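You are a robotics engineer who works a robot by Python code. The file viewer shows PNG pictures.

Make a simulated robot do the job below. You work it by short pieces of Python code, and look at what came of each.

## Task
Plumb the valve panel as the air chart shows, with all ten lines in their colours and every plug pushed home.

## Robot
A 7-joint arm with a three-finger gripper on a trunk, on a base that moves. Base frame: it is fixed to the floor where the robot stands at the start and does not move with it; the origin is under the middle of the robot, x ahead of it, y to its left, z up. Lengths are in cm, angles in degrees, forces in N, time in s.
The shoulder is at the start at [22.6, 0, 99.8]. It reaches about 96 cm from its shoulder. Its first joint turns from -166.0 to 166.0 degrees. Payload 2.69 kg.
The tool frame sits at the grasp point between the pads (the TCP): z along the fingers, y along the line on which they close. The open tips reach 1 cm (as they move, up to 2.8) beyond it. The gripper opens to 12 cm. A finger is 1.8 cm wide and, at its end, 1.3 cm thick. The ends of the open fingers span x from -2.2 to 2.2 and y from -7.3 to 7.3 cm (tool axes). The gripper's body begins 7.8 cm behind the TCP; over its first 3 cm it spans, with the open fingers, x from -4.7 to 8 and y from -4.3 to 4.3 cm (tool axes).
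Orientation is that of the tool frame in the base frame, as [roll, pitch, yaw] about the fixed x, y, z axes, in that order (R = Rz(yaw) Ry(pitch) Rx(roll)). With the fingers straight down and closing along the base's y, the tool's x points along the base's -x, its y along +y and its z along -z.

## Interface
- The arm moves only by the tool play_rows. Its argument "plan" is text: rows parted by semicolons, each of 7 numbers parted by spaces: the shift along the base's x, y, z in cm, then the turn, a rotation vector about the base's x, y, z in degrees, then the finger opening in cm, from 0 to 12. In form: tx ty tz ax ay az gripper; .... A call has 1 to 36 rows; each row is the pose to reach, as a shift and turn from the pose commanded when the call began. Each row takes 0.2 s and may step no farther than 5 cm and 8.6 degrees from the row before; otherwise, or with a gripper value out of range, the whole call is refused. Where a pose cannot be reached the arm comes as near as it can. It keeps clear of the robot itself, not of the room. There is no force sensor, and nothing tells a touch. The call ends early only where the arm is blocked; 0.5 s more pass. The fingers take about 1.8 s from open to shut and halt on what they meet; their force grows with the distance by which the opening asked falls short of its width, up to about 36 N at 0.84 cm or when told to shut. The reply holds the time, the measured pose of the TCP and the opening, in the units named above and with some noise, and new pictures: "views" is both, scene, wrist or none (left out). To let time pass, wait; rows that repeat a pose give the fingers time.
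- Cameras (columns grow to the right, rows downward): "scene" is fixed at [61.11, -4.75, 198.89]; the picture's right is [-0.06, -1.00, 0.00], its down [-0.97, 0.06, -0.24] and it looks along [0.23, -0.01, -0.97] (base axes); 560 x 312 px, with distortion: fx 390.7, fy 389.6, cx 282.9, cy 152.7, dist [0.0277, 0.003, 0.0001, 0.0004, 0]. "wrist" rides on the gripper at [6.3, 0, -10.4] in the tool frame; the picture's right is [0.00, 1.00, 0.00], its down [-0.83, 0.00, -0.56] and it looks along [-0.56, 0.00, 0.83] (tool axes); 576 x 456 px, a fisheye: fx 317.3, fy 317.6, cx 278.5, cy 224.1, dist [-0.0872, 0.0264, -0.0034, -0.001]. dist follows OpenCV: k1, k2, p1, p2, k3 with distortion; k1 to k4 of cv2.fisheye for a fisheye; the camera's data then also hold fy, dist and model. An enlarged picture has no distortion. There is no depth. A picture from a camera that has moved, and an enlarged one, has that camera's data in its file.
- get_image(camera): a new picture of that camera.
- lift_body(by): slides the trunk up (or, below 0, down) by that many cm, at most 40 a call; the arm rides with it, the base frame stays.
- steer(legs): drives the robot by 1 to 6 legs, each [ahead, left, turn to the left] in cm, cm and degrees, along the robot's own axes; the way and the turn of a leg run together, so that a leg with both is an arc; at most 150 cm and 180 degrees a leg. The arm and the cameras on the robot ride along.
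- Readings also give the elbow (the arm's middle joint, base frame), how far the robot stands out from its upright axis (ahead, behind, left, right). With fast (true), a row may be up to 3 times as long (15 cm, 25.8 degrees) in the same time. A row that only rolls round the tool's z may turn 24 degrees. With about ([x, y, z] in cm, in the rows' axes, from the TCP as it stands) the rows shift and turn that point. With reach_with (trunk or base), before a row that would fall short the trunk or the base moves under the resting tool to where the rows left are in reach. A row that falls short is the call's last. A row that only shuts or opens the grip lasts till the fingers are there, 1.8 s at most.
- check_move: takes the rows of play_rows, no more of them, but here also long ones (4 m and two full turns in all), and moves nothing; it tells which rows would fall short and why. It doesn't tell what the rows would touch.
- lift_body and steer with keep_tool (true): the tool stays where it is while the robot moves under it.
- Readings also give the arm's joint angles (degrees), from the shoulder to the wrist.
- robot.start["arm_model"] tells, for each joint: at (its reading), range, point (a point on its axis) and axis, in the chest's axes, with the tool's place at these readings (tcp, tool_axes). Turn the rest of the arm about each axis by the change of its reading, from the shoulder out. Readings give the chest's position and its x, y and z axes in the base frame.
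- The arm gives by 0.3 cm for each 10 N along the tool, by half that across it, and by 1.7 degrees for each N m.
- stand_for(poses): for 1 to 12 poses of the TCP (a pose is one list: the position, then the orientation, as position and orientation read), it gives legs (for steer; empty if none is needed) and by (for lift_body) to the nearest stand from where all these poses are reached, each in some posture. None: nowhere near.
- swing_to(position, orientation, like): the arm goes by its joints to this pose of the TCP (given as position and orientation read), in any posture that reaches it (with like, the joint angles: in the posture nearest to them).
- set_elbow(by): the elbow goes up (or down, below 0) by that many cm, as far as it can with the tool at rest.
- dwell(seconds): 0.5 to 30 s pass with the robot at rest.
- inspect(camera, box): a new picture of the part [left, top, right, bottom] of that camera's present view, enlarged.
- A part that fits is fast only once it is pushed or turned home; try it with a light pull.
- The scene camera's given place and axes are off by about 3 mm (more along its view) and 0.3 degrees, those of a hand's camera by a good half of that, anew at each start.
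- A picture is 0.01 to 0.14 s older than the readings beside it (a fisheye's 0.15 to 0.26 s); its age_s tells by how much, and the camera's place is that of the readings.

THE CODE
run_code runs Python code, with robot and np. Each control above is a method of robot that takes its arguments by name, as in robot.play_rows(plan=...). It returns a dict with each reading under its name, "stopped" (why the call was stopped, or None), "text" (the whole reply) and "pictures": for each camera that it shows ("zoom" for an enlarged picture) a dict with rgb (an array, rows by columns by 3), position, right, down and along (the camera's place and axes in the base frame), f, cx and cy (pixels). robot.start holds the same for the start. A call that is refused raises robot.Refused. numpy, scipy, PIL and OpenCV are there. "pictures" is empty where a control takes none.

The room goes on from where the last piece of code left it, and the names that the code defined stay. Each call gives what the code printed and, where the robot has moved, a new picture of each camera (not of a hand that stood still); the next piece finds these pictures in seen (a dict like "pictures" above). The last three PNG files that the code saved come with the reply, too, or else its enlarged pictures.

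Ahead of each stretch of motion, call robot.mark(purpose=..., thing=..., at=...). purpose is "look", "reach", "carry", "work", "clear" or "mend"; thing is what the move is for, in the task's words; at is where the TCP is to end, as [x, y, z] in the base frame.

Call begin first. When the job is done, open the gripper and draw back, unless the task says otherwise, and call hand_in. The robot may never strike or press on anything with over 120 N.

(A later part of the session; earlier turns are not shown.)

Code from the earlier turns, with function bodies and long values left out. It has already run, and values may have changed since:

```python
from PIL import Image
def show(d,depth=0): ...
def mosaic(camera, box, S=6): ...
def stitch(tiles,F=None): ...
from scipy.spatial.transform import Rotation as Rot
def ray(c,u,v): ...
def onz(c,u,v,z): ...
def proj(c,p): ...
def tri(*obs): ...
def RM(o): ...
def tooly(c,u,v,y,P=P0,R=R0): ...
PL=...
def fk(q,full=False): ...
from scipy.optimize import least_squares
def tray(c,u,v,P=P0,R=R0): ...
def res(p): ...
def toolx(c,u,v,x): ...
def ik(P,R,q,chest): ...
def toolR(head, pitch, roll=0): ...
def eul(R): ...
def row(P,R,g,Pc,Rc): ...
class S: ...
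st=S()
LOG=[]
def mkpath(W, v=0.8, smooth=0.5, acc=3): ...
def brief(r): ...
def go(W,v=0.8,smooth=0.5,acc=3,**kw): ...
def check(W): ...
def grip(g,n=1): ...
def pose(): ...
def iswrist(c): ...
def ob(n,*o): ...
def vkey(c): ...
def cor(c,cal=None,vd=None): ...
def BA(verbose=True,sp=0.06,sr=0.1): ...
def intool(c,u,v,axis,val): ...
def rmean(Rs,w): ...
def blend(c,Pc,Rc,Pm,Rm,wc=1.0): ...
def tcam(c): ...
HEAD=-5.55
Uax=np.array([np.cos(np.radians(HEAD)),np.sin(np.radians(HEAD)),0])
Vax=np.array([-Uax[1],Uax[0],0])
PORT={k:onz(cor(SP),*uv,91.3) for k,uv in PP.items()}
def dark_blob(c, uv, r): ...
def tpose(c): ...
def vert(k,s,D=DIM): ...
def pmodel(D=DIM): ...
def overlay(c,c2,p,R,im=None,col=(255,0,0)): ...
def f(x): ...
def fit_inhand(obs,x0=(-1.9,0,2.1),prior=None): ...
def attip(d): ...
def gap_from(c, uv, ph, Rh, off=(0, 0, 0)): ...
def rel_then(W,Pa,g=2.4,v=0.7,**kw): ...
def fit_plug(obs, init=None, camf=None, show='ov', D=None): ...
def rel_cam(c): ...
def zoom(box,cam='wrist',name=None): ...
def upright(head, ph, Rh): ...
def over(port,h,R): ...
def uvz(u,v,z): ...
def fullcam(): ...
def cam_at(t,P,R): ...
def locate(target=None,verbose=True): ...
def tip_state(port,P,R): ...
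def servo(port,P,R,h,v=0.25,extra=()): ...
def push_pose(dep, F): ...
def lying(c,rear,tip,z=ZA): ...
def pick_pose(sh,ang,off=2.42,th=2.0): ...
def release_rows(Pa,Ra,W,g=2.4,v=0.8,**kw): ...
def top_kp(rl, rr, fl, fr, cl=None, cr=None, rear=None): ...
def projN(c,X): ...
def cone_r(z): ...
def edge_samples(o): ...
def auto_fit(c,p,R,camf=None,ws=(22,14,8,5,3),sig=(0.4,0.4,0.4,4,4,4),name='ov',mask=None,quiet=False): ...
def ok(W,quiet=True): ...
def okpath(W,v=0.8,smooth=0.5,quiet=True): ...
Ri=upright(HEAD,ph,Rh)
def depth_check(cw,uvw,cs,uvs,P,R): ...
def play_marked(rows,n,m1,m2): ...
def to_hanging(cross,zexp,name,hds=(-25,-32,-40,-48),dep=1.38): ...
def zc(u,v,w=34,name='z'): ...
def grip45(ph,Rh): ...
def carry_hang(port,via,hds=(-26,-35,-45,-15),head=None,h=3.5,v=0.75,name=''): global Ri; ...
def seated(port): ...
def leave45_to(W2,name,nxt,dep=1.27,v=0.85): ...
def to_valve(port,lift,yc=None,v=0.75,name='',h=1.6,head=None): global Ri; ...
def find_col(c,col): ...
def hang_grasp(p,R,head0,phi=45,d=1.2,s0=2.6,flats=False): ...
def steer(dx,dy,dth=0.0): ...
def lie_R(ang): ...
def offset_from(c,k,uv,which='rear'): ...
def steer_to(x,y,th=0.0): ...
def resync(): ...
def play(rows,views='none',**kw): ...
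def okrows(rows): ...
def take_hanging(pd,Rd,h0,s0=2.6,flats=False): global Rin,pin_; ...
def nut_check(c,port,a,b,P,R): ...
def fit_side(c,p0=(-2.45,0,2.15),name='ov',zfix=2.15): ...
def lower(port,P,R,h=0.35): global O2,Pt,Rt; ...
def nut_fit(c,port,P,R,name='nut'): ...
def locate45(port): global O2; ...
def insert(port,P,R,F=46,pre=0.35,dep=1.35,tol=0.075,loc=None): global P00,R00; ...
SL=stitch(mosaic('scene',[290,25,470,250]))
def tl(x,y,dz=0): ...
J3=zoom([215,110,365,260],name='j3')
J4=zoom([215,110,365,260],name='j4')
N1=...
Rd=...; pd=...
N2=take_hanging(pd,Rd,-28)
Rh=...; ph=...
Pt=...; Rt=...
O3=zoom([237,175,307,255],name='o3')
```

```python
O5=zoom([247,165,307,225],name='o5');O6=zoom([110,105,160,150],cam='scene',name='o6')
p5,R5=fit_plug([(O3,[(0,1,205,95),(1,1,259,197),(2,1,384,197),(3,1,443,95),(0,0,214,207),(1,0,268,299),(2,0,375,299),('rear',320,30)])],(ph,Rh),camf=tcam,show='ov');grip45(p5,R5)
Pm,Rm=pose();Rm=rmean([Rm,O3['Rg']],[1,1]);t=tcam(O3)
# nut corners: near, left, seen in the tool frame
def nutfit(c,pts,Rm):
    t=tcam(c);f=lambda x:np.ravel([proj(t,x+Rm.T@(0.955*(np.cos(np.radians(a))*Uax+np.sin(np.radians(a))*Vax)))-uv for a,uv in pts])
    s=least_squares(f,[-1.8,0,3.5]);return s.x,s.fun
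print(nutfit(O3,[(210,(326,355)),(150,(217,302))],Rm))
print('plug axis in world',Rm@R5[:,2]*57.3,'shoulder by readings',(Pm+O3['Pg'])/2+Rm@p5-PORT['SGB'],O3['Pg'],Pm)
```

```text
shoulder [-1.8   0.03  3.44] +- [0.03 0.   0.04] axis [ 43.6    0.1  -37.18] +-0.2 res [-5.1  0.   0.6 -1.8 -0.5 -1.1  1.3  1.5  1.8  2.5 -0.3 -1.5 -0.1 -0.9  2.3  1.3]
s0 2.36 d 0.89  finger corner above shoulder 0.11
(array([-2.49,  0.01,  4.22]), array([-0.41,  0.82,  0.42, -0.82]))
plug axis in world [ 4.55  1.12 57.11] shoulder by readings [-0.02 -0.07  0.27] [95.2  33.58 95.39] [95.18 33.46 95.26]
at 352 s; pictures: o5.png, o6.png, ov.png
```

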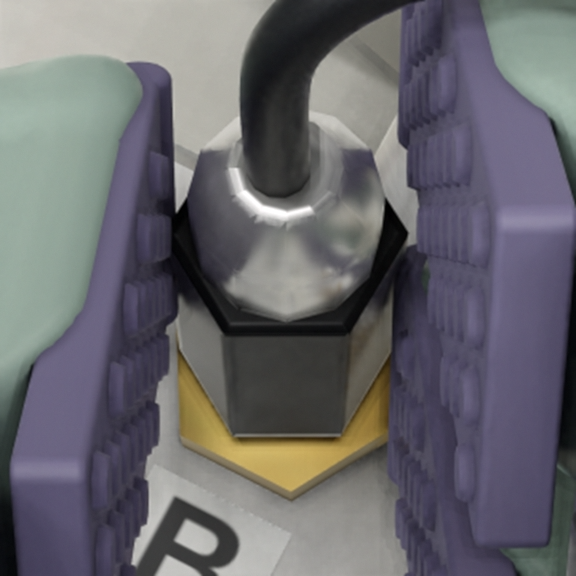

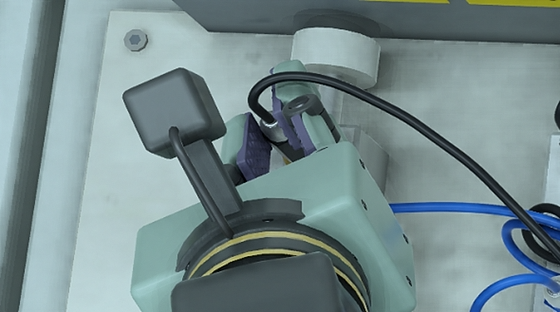

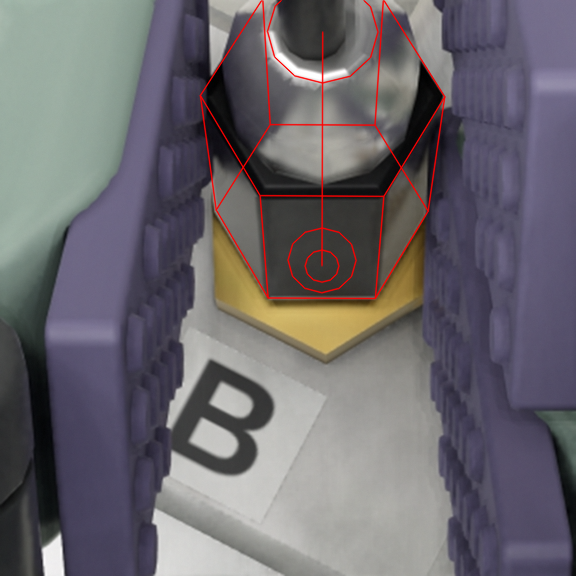

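```python
robot.mark(purpose='mend',thing='third black line, grip anew in STOP GATE B',at=[float(x) for x in push_pose(0.9,0)[0]])
Pa,Ra,_=push_pose(0.95,0)
play([((st.P+Pa)/2,rmean([st.R,Ra],[1,1]),0),(Pa,Ra,0),(Pa,Ra,2.3),(Pa,Ra,2.3)])
O5=zoom([242,160,312,235],name='o5')
```

```text
t 352.7 P [95.15 33.47 95.45] dP [ 0.06 -0.07 -0.09] dR [0.17 0.1  0.14] gap 2.23 q [-55  89  65  48 118  64 -13] elbow [ 46.  18. 103.] stop None
at 353 s; pictures: scene, wrist, o5.png
```

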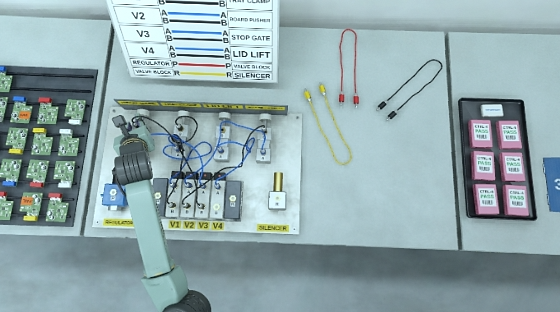

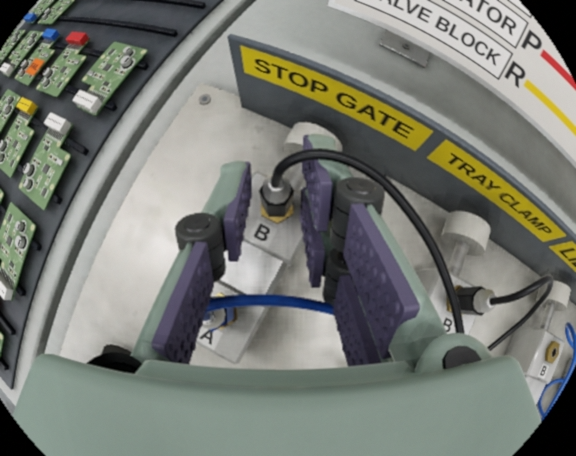

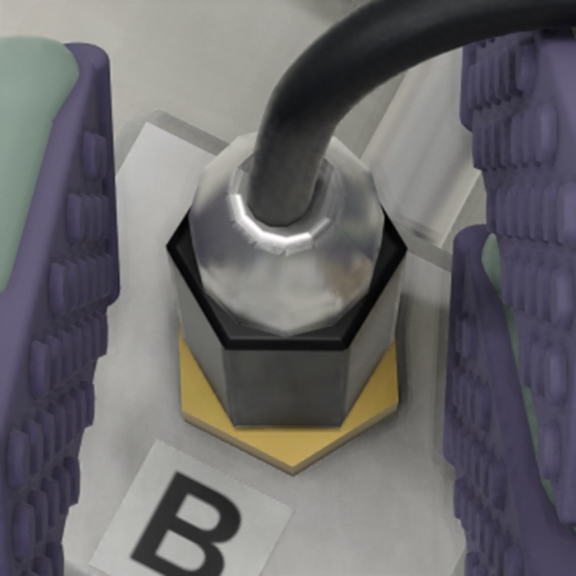

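```python
kp=[(0,1,166,247),(1,1,226,349),(2,1,347,348),(3,1,407,247),(0,0,181,336),(1,0,234,427),(2,0,341,425),(3,0,395,335),('rear',285,195)]
p5,R5=fit_plug([(O5,kp)],(ph,Rh),camf=tcam,show=None);grip45(p5,R5)
Pm,Rm=pose();print('axis world',O5['tR']@R5[:,2]*57.3,'shoulder-port by readings',O5['tP']+O5['tR']@p5-PORT['SGB'])
x,res=nutfit(O5,[(210,(293,468)),(150,(182,412)),(270,(398,402))],O5['tR']);print(x,res,'in plug frame',R5.T@(x-p5))
o=tcam(O5)['position'];dv=x-o;A=np.c_[dv,R5[:,2]];s_=np.linalg.lstsq(A,p5-o,rcond=None)[0];print('gap by ray',s_[1])
```

```text
shoulder [-1.87  0.04  3.5 ] +- [0.03 0.   0.04] axis [ 40.82  -0.21 -40.21] +-0.2 res [-1.6 -0.2 -1.  -0.3  1.   0.4  1.  -0.9  1.3  0.7  0.8 -1.5  0.1  0.2 -1.9  1.   0.4  0.7]
s0 2.62 d 1.14  finger corner above shoulder 0.25
axis world [ 0.57 -0.07 57.3 ] shoulder-port by readings [-0.11 -0.11  0.41]
[-2.2   0.03  3.91] [-0.18  0.1   0.1  -0.31  0.07  0.21] in plug frame [ 0.03 -0.05 -0.53]
gap by ray 0.29186380397824874
at 353 s; pictures: none, as the robot has not moved
```

```python
pw,Rw=st.P+st.R@p5,st.R@R5
Pg,Rg,fw=hang_grasp(pw,Rw,22,d=1.38,s0=2.68);Rg=st.R;Pg=pw-Rg@np.array([-2.68*0.7071,0.03,2.8-1.38+2.68*0.7071]);print(Pg-st.P)
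play([(Pg,Rg,2.3),(Pg,Rg,2.3),(Pg,Rg,0.0)])
O5=zoom([242,160,312,235],name='o5')
ph,Rh=Rg.T@(pw-Pg),Rg.T@Rw
P00,R00=st.P+[0,0,0.93],st.R
robot.mark(purpose='work',thing='push the plug home in STOP GATE B',at=[float(x) for x in P00-[0,0,1.33]])
play([push_pose(0.95,10),push_pose(1.05,22),push_pose(1.2,32),push_pose(1.35,40),push_pose(1.35,44)])
O7=zoom([242,160,312,235],name='o7')
```

```text
heading 22
[ 0.14  0.05 -0.11]
t 354.1 P [95.37 33.52 95.4 ] dP [ 0.14 -0.07 -0.03] dR [ 0.14 -0.02  0.07] gap 1.61 q [-55  89  65  47 118  63 -12] elbow [ 46.  18. 102.] stop None
t 355.3 P [95.31 33.53 95.4 ] dP [-0.22 -0.19  1.38] dR [ 0.34 -0.74 -0.  ] gap 1.61 q [-55  89  65  47 118  63 -12] elbow [ 46.  18. 102.] stop None
at 355 s; pictures: scene, wrist, o5.png, o7.png
```

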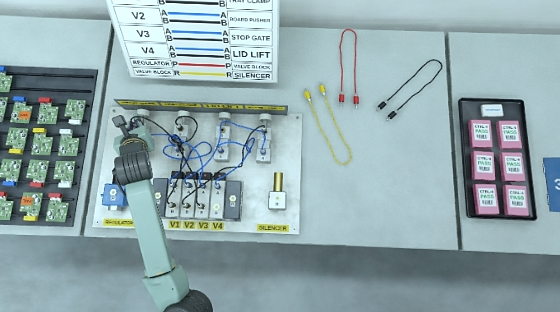

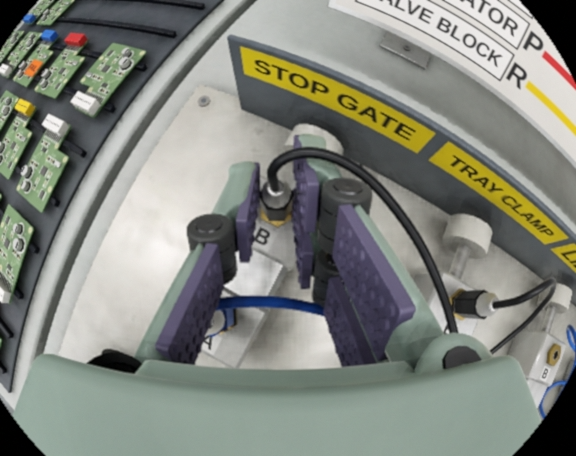

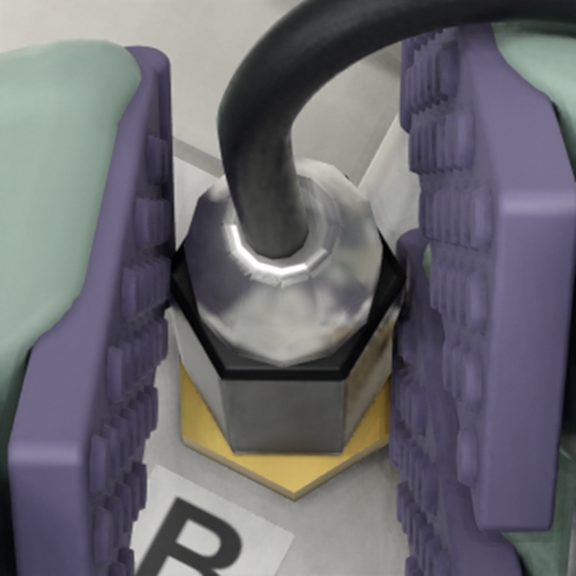

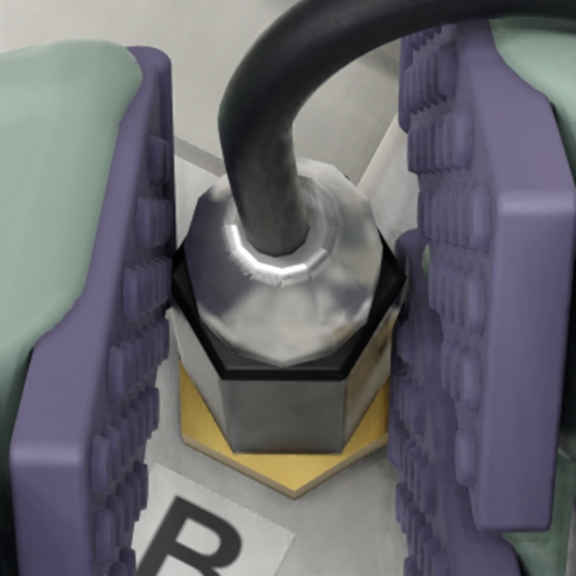

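```python
sh,ang,_=lying(SL,*PL['k4b']);Pk,Rk=pick_pose(sh,ang,off=2.38);print(Pk,ang)
W2=[([80,10,110],toolR(-5,62),2.7),([81,-22,103],toolR(-45,88),2.7)]
if leave45_to(W2,'third black line, plug in STOP GATE B','fourth black line, first plug',dep=0.95,v=0.85):
    robot.mark(purpose='reach',thing='fourth black line, first plug',at=[float(x) for x in Pk])
    steer_to(15.5,-22);resync()
    Q1=fullcam();uv=proj(rel_cam(Q1),sh);print(uv)
    Q1=zoom([uv[0]-55,uv[1]-60,uv[0]+55,uv[1]+50]);im=None
    for k in('k4a','k4b'):
        s_,a_,_=lying(SL,*PL[k]);im=overlay(Q1,rel_cam(Q1),s_,lie_R(a_),im,col=(0,255,0))
    Image.fromarray(im).save('ov.png')
    J5=zoom([100,100,290,215],cam='scene',name='j5')
```

```text
[ 97.77 -41.49  88.9 ] 128.4502484293289
every row is in reach
t 356.3 P [95.27 33.49 95.27] dP [ 0.04 -0.1  -0.14] dR [-0.16 -0.03 -0.01] gap 2.36 q [-55  89  65  48 118  63 -12] elbow [ 47.  18. 103.] stop None
t 360.5 P [ 81.09 -22.16 103.11] dP [ 0.09 -0.16  0.11] dR [-0.    0.14  0.2 ] gap 2.65 q [-24 108  76  66  78 108  -2] elbow [ 55.   1. 114.] stop None
base [ 0.15 -9.32 -0.7 ] -> [ 15.47 -21.69  -0.7 ] stopped None
t 362.4 P [ 96.56 -34.71 102.97] dP [ 0.24 -0.34 -0.03] dR [ 0.21 -0.07  0.21] gap 2.65 q [-24 108  76  67  79 108  -3] elbow [ 71. -12. 114.] stop None
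resync [ 0.22 -0.29  0.09]
[321.64  81.79]
at 362 s; pictures: scene, wrist, ov.png, j5.png
```

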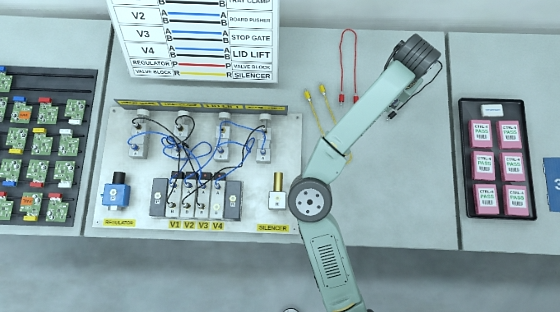

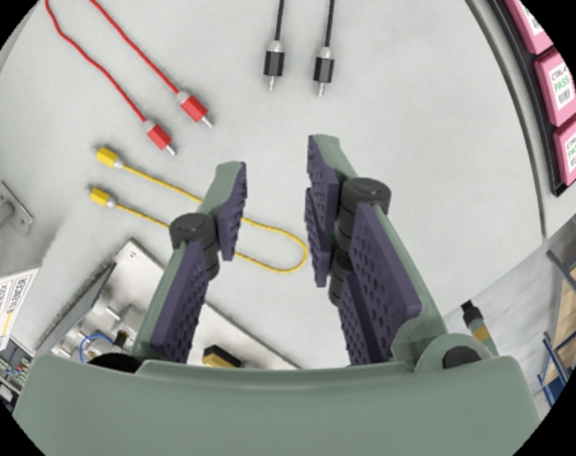

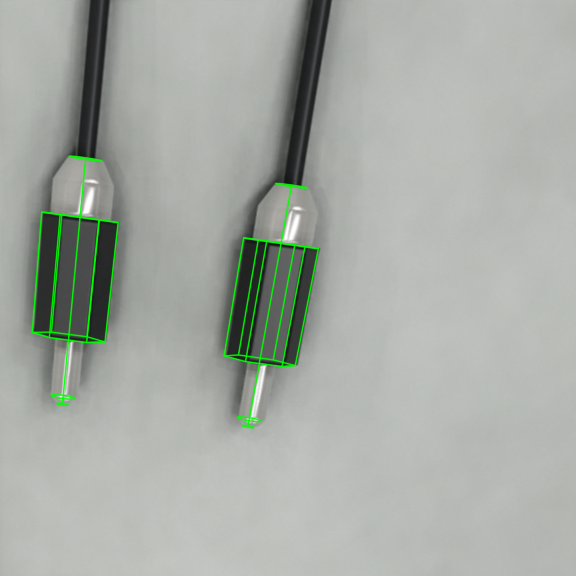

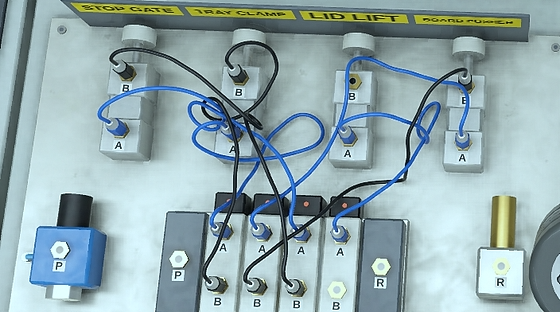

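```python
def pick_here(Pk,Rk,g=2.7):
    global J3,J4,ph,Rh
    go([(Pk+[0,0,7],Rk,g),(Pk+[0,0,3],Rk,g),(Pk,Rk,g)],v=0.6,smooth=0.3)
    J3=zoom([215,110,365,260],name='j3');p_,R_=fit_side(J3,(-2.55,0,2.35),name=None)
    if abs(p_[0]+2.47)<0.14 and abs(p_[1])<0.4:
        grip(0.0);J4=zoom([215,110,365,260],name='j4');ph,Rh=fit_side(J4,name=None);return True
    return False
okp=pick_here(Pk,Rk)
```

```text
t 364.6 P [ 97.76 -41.57  88.91] dP [-0.01 -0.08  0.01] dR [-0.02 -0.14  0.25] gap 2.65 q [-16  98  85  66  85 100  -1] elbow [ 73. -16. 107.] stop None
fit [-2.66  0.04  2.46] axis [57.28 -0.61  1.26] n 99 inl 91 med 0.32
side fit [-2.45  0.04  2.13] [57.3  -0.61 -0.08]
t 365.6 P [ 97.76 -41.57  88.89] dP [-0.01 -0.08 -0.01] dR [-0.02 -0.14  0.25] gap 1.61 q [-16  98  85  66  85 100  -1] elbow [ 73. -16. 107.] stop None
fit [-2.65 -0.01  2.41] axis [57.26  1.24  1.81] n 104 inl 94 med 0.74
side fit [-2.46 -0.01  2.13] [57.29  1.24  0.11]
at 366 s; pictures: scene, wrist, j3.png, j4.png
```

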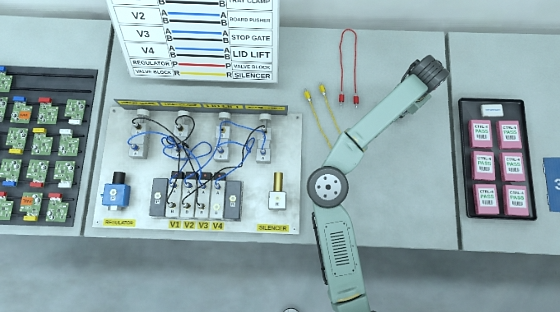

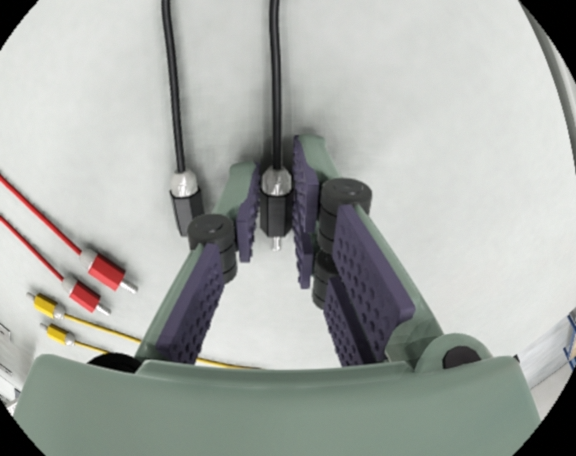

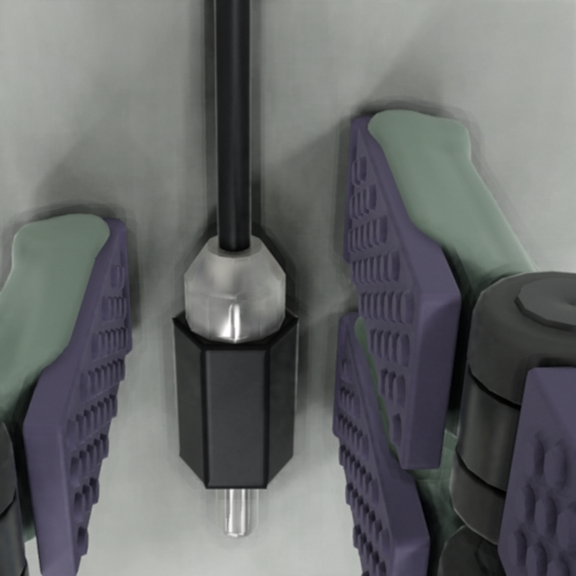

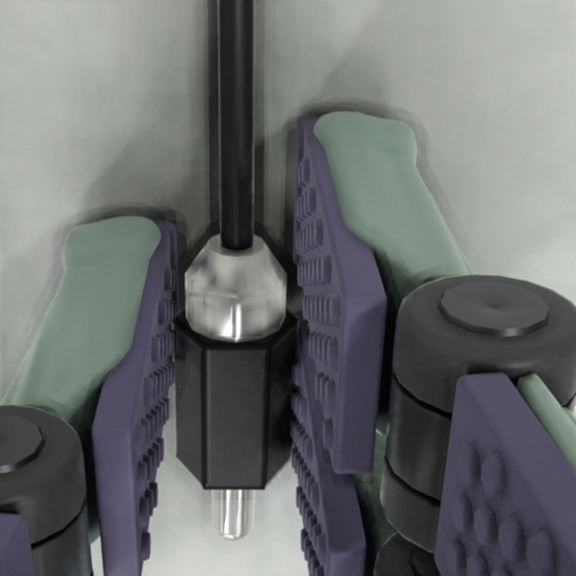

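```python
def valve_paths(port,lift,yc,h=1.6,v=0.7,first=True):
    global Ri
    Ri=upright(HEAD,ph,Rh);xe=62.0+0.095*(yc-5);out=[]
    for hd,pt in((0,18),(10,20),(-10,16),(20,20),(-20,16),(0,10),(30,22),(-30,18),(15,10)):
      for dy in(0,4):
        a=np.radians(hd-15);px,py=xe-2.5-7*np.cos(a),yc-4+dy-7*np.sin(a)
        W=lift+[([px+2,py-3,135],toolR(hd,pt+4,15),0),([px,py,130],toolR(hd,pt+2,15),0),([px+0.5,py+1,121],toolR(hd,pt,18),0),([xe+6,yc+dy/2,107],toolR((hd+HEAD)/2,12,30),0),(over(port,6,Ri)+[-2,-5,0],toolR(HEAD,8,15),0),(over(port,h,Ri),Ri,0)]
        rows=mkpath(W,v);k=int(np.ceil(len(rows)/35))
        t=robot.check_move(plan=';'.join(row(*w,st.P,st.R) for w in rows[k-1::k]+[rows[-1]]))['text']
        print(hd,pt,dy,t[:150])
        if 'every row' in t:
            out.append(W)
            if first: return out
    return out
lift=[(st.P+[0,0,6],st.R,0),([94,-38,113],toolR(-35,62),0),([86,-32,135],toolR(-15,30,8),0),([68,-14,138],toolR(0,24,12),0)]
WW=valve_paths('V4B',lift,1.0)
```

```text
0 18 0 would fall short: row 16, 17, 18, 19, 20, 21, 22, 23, 24 (row 16: the arm would meet the robot's body; short by 6.5 cm and 2.0 degrees; another postur
0 18 4 every row is in reach
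at 366 s; pictures: scene, wrist
```

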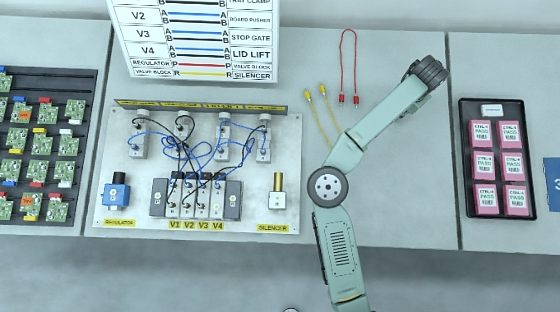

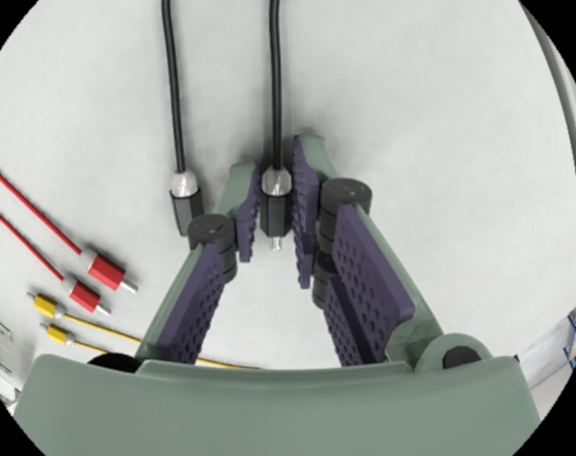

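```python
def valve_path(port,lift,yc,hd=-8,pt=18,dy=5,h=1.6):
    global Ri
    Ri=upright(HEAD,ph,Rh);xe=62.0+0.095*(yc-5);a=np.radians(hd-15);px,py=xe-2.5-7*np.cos(a),yc-4+dy-7*np.sin(a)
    return lift+[([px+2,py-3,136],toolR(hd,pt+4,15),0),([px,py,130],toolR(hd,pt+2,15),0),([px+0.5,py+1,121],toolR(hd,pt,18),0),([xe+6,yc+dy/3,107],toolR((hd+HEAD)/2,12,30),0),(over(port,6,Ri)+[-2,-5,0],toolR(HEAD,8,15),0),(over(port,h,Ri),Ri,0)]
lift[-1]=([68,-13,139],toolR(-4,24,12),0)
W=valve_path('V4B',lift,1.0)
if not okpath(W,0.65,quiet=False): W=WW[0]
robot.mark(purpose='carry',thing='fourth black line, first plug to V4 B',at=[float(x) for x in over('V4B',0,Ri)])
go(W,v=0.65)
L1=zoom([215,110,365,290],name='l1');L2=zoom([175,150,285,255],cam='scene',name='l2')
ph,Rh=fit_side(L1,ph,name=None)
```

```text
every row is in reach
t 371.1 P [ 68.29 -13.12 138.76] dP [0.14 0.01 0.06] dR [-0.13  0.17  0.14] gap 1.61 q [-80 113  10 107  82 103 -29] elbow [ 45.   9. 119.] stop None
t 376.9 P [69.94 12.56 96.61] dP [ 0.02  0.04 -0.13] dR [-0.35  0.04  0.15] gap 1.61 q [-98  20  22 128  93  79  31] elbow [38. -7. 69.] stop None
fit [-2.57 -0.    2.27] axis [57.25  0.82  2.31] n 110 inl 110 med 0.10
side fit [-2.46 -0.    2.12] [57.29  0.82  0.29]
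at 378 s; pictures: scene, wrist, l1.png, l2.png
```

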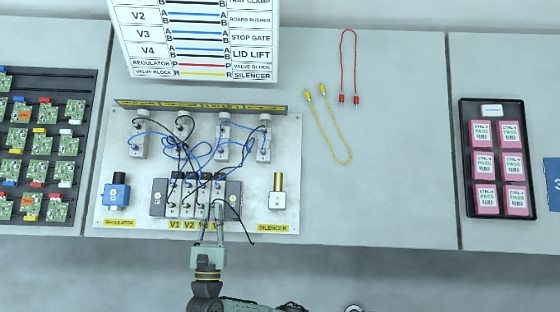

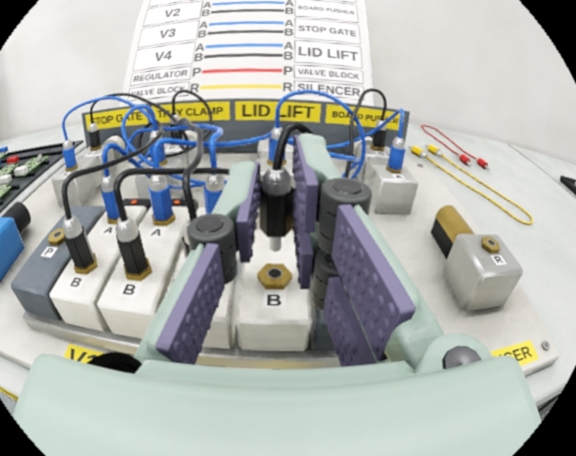

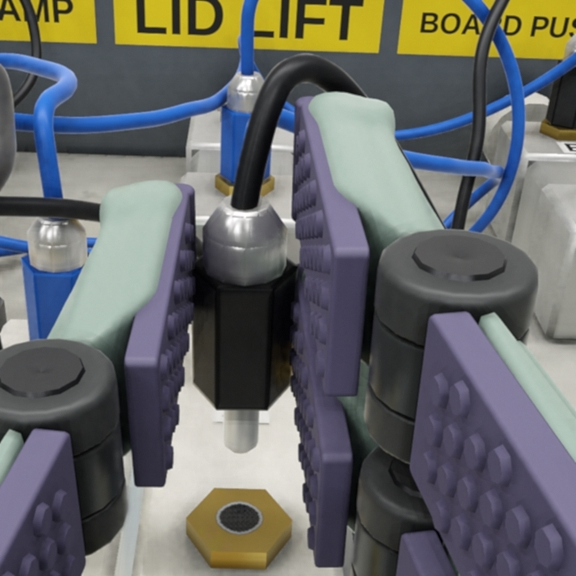

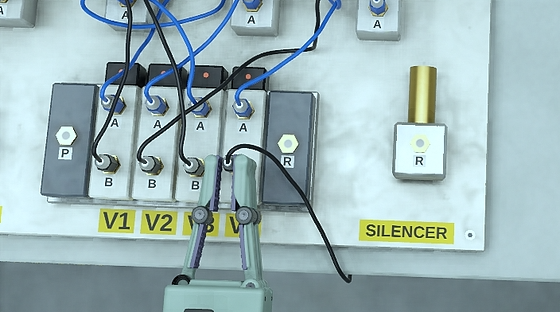

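```python
ph,Rh=fit_side(L1,ph,name=None,zfix=2.19)
M4=zoom([70,115,120,165],name='m4')
Pt,Rt=locate('V4B');tip_state('V4B',Pt,Rt)
if insert('V4B',Pt,Rt,F=44):
    M3=zoom([175,165,285,255],cam='scene',name='m3');M1=zoom([235,195,320,290],name='m1')
```

```text
fit [-2.56 -0.    2.27] axis [57.25  0.83  2.29] n 110 inl 110 med 0.10
side fit [-2.48 -0.    2.16] [57.29  0.83  0.28]
holes {'P': 0.02, 'V4B': 0.0, 'SIL': 0.01} 
 true-cmd [ 0.05  0.04 -0.08] [-0.29  0.08  0.  ]
tip-port [ 0.08 -0.    1.5 ] axis [0.29 0.68]
t 379.2 P [70.04 12.3  95.37] dP [ 0.21 -0.18 -0.21] dR [-0.04  0.26  0.15] gap 1.61 q [-98  18  22 128  93  80  34] elbow [38. -8. 69.] stop None
holes {'P': 0.01, 'V4B': 0.0, 'SIL': 0.01} 
 true-cmd [ 0.13 -0.07 -0.12] [-0.03  0.18 -0.03]
tip-port [ 0.07 -0.1   0.31] axis [ 0.11 -0.26]
t 379.8 P [69.94 12.56 95.43] dP [ 0.18 -0.01 -0.19] dR [-0.14  0.31  0.05] gap 1.61 q [-98  18  22 127  93  80  34] elbow [38. -8. 68.] stop None
holes {'V4B': 0.0, 'SIL': 0.02} 
 true-cmd [ 0.16 -0.13 -0.14] [0.05 0.21 0.04]
tip-port [ 0.03 -0.05  0.33] axis [ 0.13 -0.34]
t 380.9 P [69.9  12.55 94.51] dP [ 0.18 -0.07 -0.06] dR [-0.11 -0.29  0.05] gap 1.61 q [-98  17  22 127  92  80  36] elbow [38. -9. 68.] stop None
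depth by readings 0.64
t 381.9 P [69.75 12.46 93.81] dP [ 0.03 -0.16  0.53] dR [ 0.11 -1.26  0.25] gap 1.61 q [-98  16  22 127  93  80  37] elbow [38. -9. 68.] stop None
at 382 s; pictures: scene, wrist, m4.png, m3.png, m1.png
```

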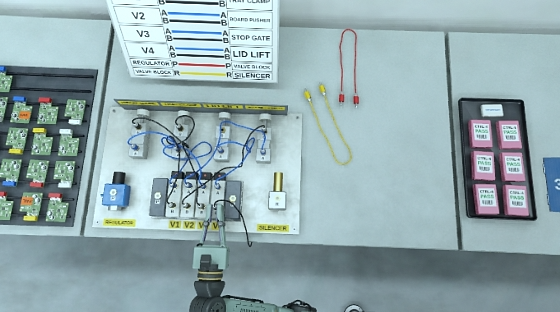

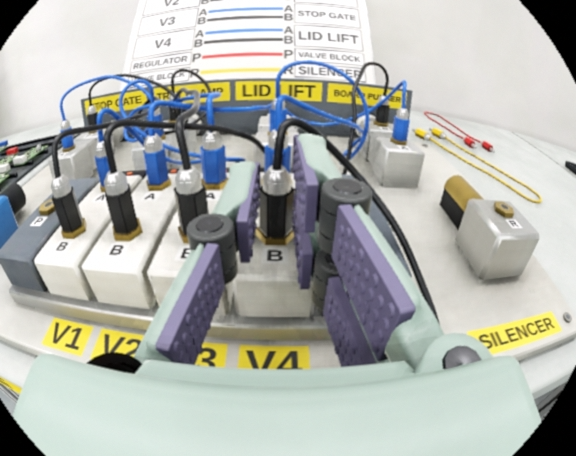

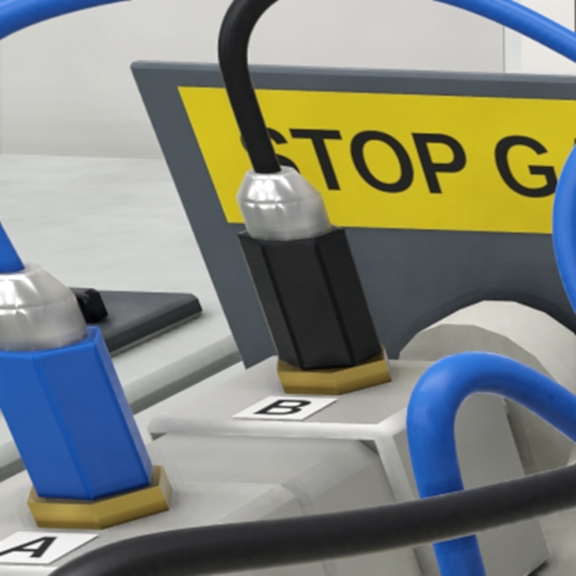

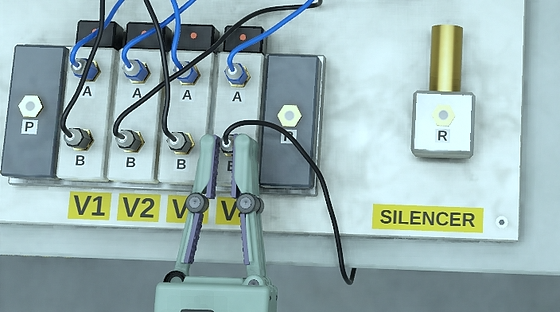

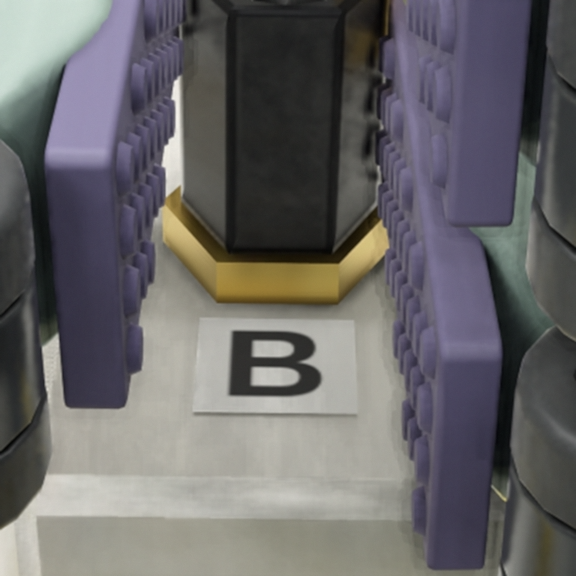

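```python
import inspect as _i
print(st.P, st.g)
S0=robot.get_image(camera='scene')['pictures']['scene']
Image.fromarray(S0['rgb']).resize((1120,624),Image.LANCZOS).save('s0.png')
Image.fromarray(M3['rgb']).save('m3.png')
```

```text
[69.72 12.62 93.28] 0
at 382 s; pictures: s0.png, m3.png
```

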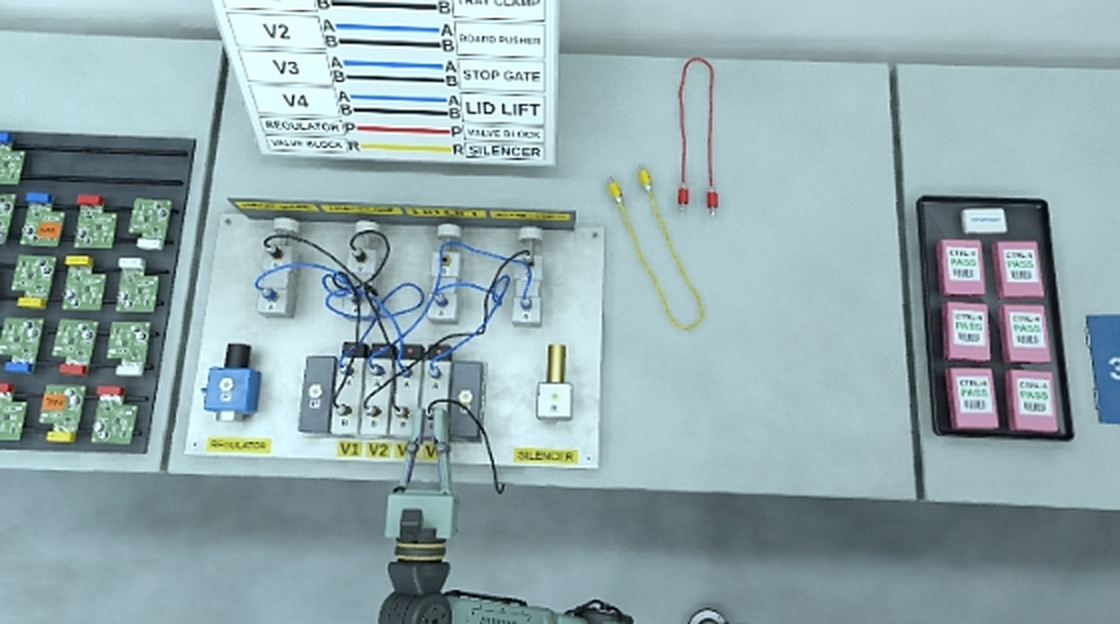

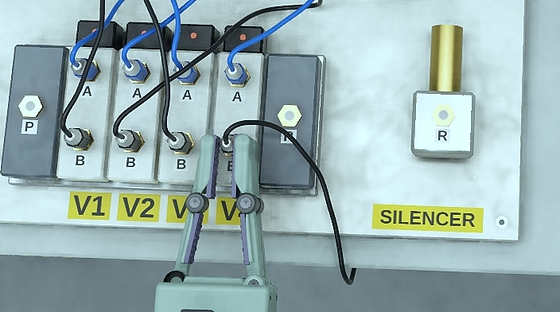

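```python
cross=onz(cor(M3),348,281,86.3);cross[0]+=1.4;print(cross)
hd=to_hanging(cross,58,'black line V4 B - LID LIFT B',hds=(-28,-34,-40,-48),dep=1.35)
Fc=fullcam();u,v=find_col(Fc,'black');print(u,v);N1=zc(u,v-6,name='n1')
```

```text
[62.46  4.03 86.3 ]
no way
276.28636884306985 216.4192439862543
at 382 s; pictures: scene, wrist, n1.png
```

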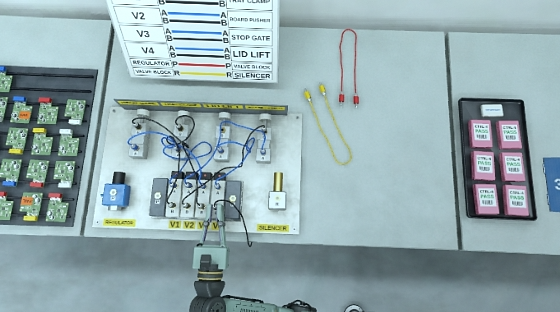

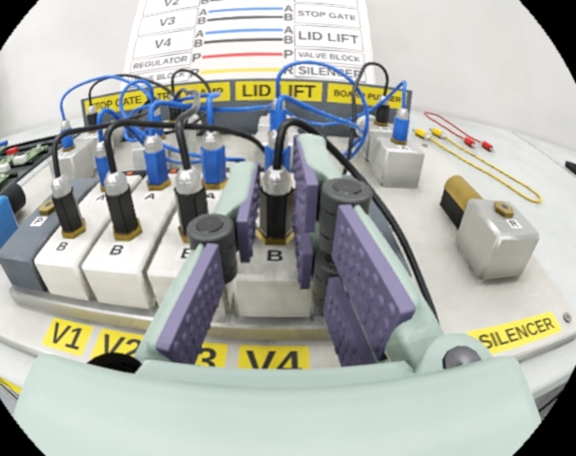

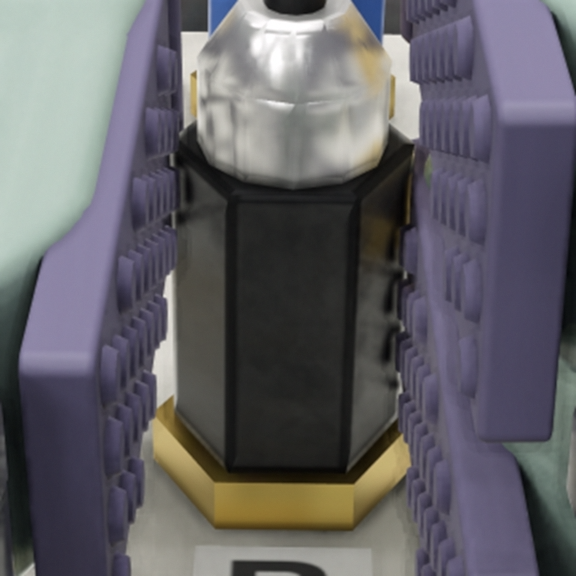

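```python
Pa,Ra,_=push_pose(1.35,0);y=cross[1];exp=np.array([cross[0]+1.2,y,58])
for hd in (10,0,-10,-20,-28,-40):
    h=np.array([np.cos(np.radians(hd)),np.sin(np.radians(hd)),0]);Rl=toolR(hd,45)
    look=exp+[0,0,3.7+3]-h*(1.1+5.5)
    back=Pa-3*Ra[:,2]+[0,0,0.8]
    ym=(Pa[1]+look[1])/2
    W=[(back,Ra,3.0),([cross[0]-0.5,max(Pa[1],ym),98],toolR(hd/2,12),3.4),([cross[0]-5.5,max(ym,look[1]+2),90],toolR(hd,30),3.4),(look+[-0.8,0.8,9],Rl,3.4),(look,Rl,3.4)]
    print(hd,robot.check_move(plan=';'.join(row(*w,st.P,st.R) for w in W+[(exp+[0,0,3.7]-h*1.1,Rl,3)]))['text'][:700])
```

```text
10 would fall short: row 3, 4, 5 (row 3: joint 4 at its end (1 is at the shoulder); short by 1.7 cm and 3.0 degrees; another posture of the arm reaches the last pose; with reach_with the robot looks for a place from which the rows are in reach)
0 would fall short: row 4, 5, 6 (row 4: joint 1, 6 at its end (1 is at the shoulder); short by 4.7 cm and 4.0 degrees; another posture of the arm reaches the last pose; with reach_with the robot looks for a place from which the rows are in reach)
-10 would fall short: row 4, 5, 6 (row 4: joint 1, 6 at its end (1 is at the shoulder); short by 0.7 cm and 1.0 degrees; another posture of the arm reaches the last pose; with reach_with the robot looks for a place from which the rows are in reach)
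-20 would fall short: row 4, 5, 6 (row 4: the arm would meet the robot's body; short by 14.3 cm and 13.0 degrees; another posture of the arm reaches the last pose; with reach_with the robot looks for a place from which the rows are in reach)
-28 would fall short: row 3, 4, 5, 6 (row 3: the arm would meet the robot's body; short by 0.6 cm and 1.0 degrees; another posture of the arm reaches the last pose; with reach_with the robot looks for a place from which the rows are in reach)
-40 would fall short: row 3, 4, 5, 6 (row 3: the arm would meet the robot's body; short by 1.6 cm and 5.0 degrees; another posture of the arm reaches the last pose; with reach_with the robot looks for a place from which the rows are in reach)
at 382 s; pictures: scene, wrist
```

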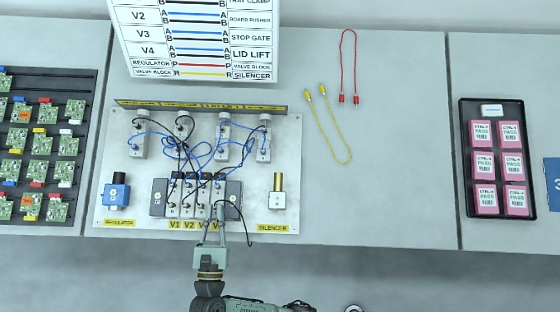

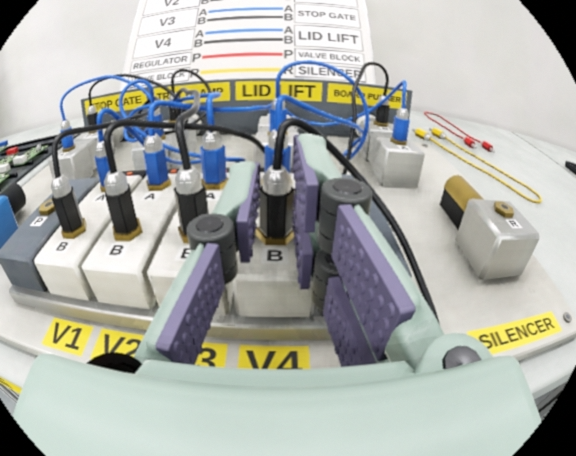

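```python
import types
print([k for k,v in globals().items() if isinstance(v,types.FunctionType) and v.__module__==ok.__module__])
print({k:v for k,v in st.last.items() if k not in('pictures','text')})
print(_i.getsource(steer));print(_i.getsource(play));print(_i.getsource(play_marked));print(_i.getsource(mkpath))
for hd in (-10,-20,-30):
    h=np.array([np.cos(np.radians(hd)),np.sin(np.radians(hd)),0]);Rl=toolR(hd,45)
    look=exp+[0,0,3.7+3]-h*(1.1+5.5)
    ps=[list(map(float,p))+list(map(float,Rot.from_matrix(R).as_euler('xyz',degrees=True))) for p,R in[(look,Rl),(exp+[0,0,3.7]-h*1.1,Rl),(look+[-0.8,0.8,9],Rl)]]
    print(hd,robot.stand_for(poses=ps)['text'])
```

```text
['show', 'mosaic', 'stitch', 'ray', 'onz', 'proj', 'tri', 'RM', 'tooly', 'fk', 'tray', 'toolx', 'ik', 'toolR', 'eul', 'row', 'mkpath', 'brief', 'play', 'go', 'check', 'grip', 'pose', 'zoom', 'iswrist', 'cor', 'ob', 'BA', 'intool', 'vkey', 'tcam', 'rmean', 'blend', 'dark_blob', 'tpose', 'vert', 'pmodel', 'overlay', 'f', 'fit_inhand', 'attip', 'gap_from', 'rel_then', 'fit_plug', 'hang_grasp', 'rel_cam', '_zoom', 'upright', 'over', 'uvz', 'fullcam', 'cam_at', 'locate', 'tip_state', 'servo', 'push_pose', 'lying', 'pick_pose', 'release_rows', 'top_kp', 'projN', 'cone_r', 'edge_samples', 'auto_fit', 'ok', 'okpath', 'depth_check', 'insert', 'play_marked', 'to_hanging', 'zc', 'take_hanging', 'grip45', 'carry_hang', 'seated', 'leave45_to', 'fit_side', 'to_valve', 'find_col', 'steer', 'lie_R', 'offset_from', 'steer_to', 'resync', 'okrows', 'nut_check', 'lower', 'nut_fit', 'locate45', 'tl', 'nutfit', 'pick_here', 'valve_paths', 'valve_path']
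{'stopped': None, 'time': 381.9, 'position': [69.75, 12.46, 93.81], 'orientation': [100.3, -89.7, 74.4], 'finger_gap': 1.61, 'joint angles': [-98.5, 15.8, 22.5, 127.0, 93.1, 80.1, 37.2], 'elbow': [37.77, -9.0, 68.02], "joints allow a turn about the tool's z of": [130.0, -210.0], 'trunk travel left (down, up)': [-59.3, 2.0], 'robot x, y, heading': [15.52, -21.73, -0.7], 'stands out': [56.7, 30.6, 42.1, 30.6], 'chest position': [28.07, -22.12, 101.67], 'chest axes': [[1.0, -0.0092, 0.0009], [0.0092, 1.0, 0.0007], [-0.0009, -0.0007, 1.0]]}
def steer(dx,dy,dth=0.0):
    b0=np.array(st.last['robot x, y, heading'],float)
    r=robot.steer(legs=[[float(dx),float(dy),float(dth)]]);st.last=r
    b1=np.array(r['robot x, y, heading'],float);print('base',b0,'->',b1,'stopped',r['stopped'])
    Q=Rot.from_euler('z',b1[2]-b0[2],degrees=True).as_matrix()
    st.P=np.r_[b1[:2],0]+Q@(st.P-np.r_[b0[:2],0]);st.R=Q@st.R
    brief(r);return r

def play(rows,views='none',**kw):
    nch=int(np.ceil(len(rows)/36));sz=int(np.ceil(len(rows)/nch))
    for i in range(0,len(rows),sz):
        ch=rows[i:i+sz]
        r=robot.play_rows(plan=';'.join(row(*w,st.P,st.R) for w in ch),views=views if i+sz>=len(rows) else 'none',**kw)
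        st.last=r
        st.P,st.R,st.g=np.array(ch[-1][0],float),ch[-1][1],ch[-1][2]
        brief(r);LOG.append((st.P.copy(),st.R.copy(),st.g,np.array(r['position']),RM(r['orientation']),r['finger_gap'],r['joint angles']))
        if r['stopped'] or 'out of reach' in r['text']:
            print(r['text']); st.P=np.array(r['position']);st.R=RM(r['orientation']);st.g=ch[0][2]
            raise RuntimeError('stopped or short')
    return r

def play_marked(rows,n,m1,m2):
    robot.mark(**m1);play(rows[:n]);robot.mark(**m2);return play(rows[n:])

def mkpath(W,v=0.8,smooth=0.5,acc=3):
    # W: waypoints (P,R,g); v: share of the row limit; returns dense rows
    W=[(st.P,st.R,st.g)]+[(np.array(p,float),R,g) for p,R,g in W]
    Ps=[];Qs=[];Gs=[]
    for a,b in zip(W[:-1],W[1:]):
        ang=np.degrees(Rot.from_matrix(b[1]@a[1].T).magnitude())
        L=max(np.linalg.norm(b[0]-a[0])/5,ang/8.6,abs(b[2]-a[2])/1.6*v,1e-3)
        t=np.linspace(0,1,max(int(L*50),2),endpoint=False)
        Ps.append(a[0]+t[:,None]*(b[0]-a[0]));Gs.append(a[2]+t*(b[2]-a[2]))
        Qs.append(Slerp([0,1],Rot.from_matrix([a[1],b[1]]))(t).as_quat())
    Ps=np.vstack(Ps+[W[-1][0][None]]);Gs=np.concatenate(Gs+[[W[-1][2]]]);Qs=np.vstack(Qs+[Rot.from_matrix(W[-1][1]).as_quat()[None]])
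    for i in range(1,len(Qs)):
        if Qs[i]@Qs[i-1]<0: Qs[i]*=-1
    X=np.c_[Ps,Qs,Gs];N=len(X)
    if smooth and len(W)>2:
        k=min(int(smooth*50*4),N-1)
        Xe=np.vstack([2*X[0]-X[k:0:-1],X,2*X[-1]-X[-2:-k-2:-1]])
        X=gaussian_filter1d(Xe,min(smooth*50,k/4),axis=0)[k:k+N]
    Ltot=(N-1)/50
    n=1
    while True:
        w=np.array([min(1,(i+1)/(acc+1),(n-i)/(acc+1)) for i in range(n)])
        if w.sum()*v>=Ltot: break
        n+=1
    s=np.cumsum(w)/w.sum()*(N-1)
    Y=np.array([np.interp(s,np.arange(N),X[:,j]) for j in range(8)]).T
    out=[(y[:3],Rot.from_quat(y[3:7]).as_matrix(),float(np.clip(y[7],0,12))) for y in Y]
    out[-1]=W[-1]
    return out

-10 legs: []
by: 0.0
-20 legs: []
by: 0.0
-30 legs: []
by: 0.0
at 382 s; pictures: scene, wrist
```

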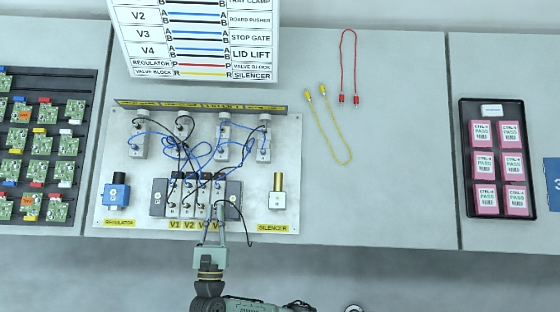

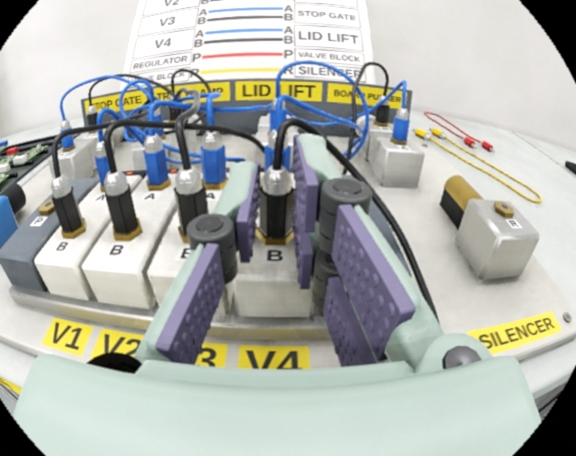

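```python
for L in LOG:
    if L[0][2]<72: print(np.round(L[0],1),np.round(np.degrees(np.arctan2(L[1][1,2],L[1][0,2]))),L[6])
print(robot.start['arm_model'])
for hd in (-10,-14,-17,-20,-25,-35,-45,-60):
  for pt in (45,):
    h=np.array([np.cos(np.radians(hd)),np.sin(np.radians(hd)),0]);Rl=toolR(hd,pt)
    look=exp+[0,0,3.7+3]-h*(1.1+5.5)
    W=[(back,Ra,3.0),([62,12,98],toolR(hd/2,12),3.4),([57,12,90],toolR(hd*0.7,30),3.4),([57,11,78],toolR(hd,42),3.4),(look,Rl,3.4),(exp+[0,0,3.7]-h*1.1,Rl,3)]
    print(hd,robot.check_move(plan=';'.join(row(*w,st.P,st.R) for w in W))['text'][:200])
```

```text
[60.6 17.6 65. ] -22.0 [-144.5, 16.4, 106.1, 128.4, 128.3, 89.4, 36.1]
[63.4 16.6 64.5] -24.0 [-137.3, 13.6, 101.5, 125.1, 130.0, 88.1, 36.4]
[57.7 14.  68.2] -25.0 [-103.6, -11.5, 52.8, 136.7, 141.7, 112.7, 56.7]
[62.5 11.2 64.4] -0.0 [-53.5, -16.8, 23.8, 138.0, 163.9, 84.3, 32.0]
[58.  11.6 67.7] -35.0 [-145.8, 18.0, 109.6, 134.5, 121.9, 96.3, 43.2]
[62.8  8.  64.3] -31.0 [-139.1, 19.2, 116.3, 130.8, 131.9, 85.2, 37.7]
[57.1  6.5 67.7] -30.0 [-149.6, 16.5, 106.1, 132.9, 121.8, 97.9, 44.7]
[61.7  3.7 64.8] -21.0 [-161.7, 15.4, 123.1, 133.9, 130.9, 92.4, 42.1]
[61.7  3.6 64.8] -22.0 [-156.0, 15.6, 123.5, 132.0, 135.2, 87.2, 38.6]
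[57.  18.1 62.7] -20.0 [-109.4, 3.3, 49.5, 117.3, 132.0, 102.5, 60.4]
[63.9 16.9 61.8] -28.0 [-101.1, 15.1, 55.6, 107.3, 124.8, 93.3, 60.7]
[57.8 16.3 64.2] -24.0 [-105.9, 5.2, 48.9, 118.9, 129.8, 104.4, 58.9]
[62.4 13.1 62. ] -39.0 [-100.2, 13.4, 54.3, 107.7, 120.9, 100.0, 61.2]
[57.9 11.7 64.5] -28.0 [-142.3, 15.9, 95.7, 123.6, 121.9, 95.0, 51.0]
[62.7  9.2 61.8] -25.0 [-141.2, 12.9, 101.9, 120.1, 128.9, 88.1, 51.8]
{'at': [-30.68, 120.97, 50.76, 101.82, 47.2, 115.16, 87.59], 'range': [[-164.0, 164.0], [-66.0, 124.0], [-147.0, 147.0], [2.0, 147.0], [-164.0, 164.0], [-115.0, 115.0], [-172.0, 172.0]], 'point': [[10.0, 0.0, 10.0], [10.0, 0.0, 0.0], [17.96, 4.72, 5.56], [36.95, 12.81, 20.44], [39.14, 3.31, 27.51], [38.2, -18.83, 37.93], [38.2, -18.83, 30.93]], 'axis': [[0.0, 0.0, -1.0], [0.5102, -0.8601, 0.0], [0.7374, 0.4374, 0.5146], [0.6655, -0.3407, -0.6641], [-0.0384, -0.9042, 0.4255], [0.9991, -0.0424, -0.0001], [-0.0001, -0.0003, -1.0]], 'slides': [False, False, False, False, False, False, False], 'tcp': [38.2, -18.84, 14.39], 'tool_axes': [[-1.0, 0.0004, 0.0001], [0.0004, 1.0, -0.0003], [-0.0001, -0.0003, -1.0]]}
-10 would fall short: row 5, 6 (row 5: joint 1, 6 at its end (1 is at the shoulder); short by 7.4 cm and 1.0 degrees; another posture of the arm reaches the last pose; with reach_with the robot looks for 
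-14 would fall short: row 5, 6 (row 5: joint 1, 6 at its end (1 is at the shoulder); short by 6.1 cm and 1.0 degrees; another posture of the arm reaches the last pose; with reach_with the robot looks for 
-17 would fall short: row 4, 5, 6 (row 4: the arm would meet the robot's body; short by 4.2 cm and 5.0 degrees; another posture of the arm reaches the last pose; with reach_with the robot looks for a plac
-20 would fall short: row 4, 5, 6 (row 4: the arm would meet the robot's body; short by 6.5 cm and 7.0 degrees; another posture of the arm reaches the last pose; with reach_with the robot looks for a plac
-25 would fall short: row 4, 5, 6 (row 4: the arm would meet the robot's body; short by 9.0 cm and 10.0 degrees; another posture of the arm reaches the last pose; with reach_with the robot looks for a pla
-35 would fall short: row 3, 4, 5, 6 (row 3: the arm would meet the robot's body; short by 1.0 cm and 2.0 degrees; another posture of the arm reaches the last pose; with reach_with the robot looks for a p
-45 would fall short: row 3, 4, 5, 6 (row 3: the arm would meet the robot's body; short by 0.9 cm and 2.0 degrees; another posture of the arm reaches the last pose; with reach_with the robot looks for a p
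-60 would fall short: row 4, 5, 6 (row 4: the arm would meet the robot's body; short by 11.0 cm and 19.0 degrees; another posture of the arm reaches the last pose; with reach_with the robot looks for a pl
at 382 s; pictures: scene, wrist
```

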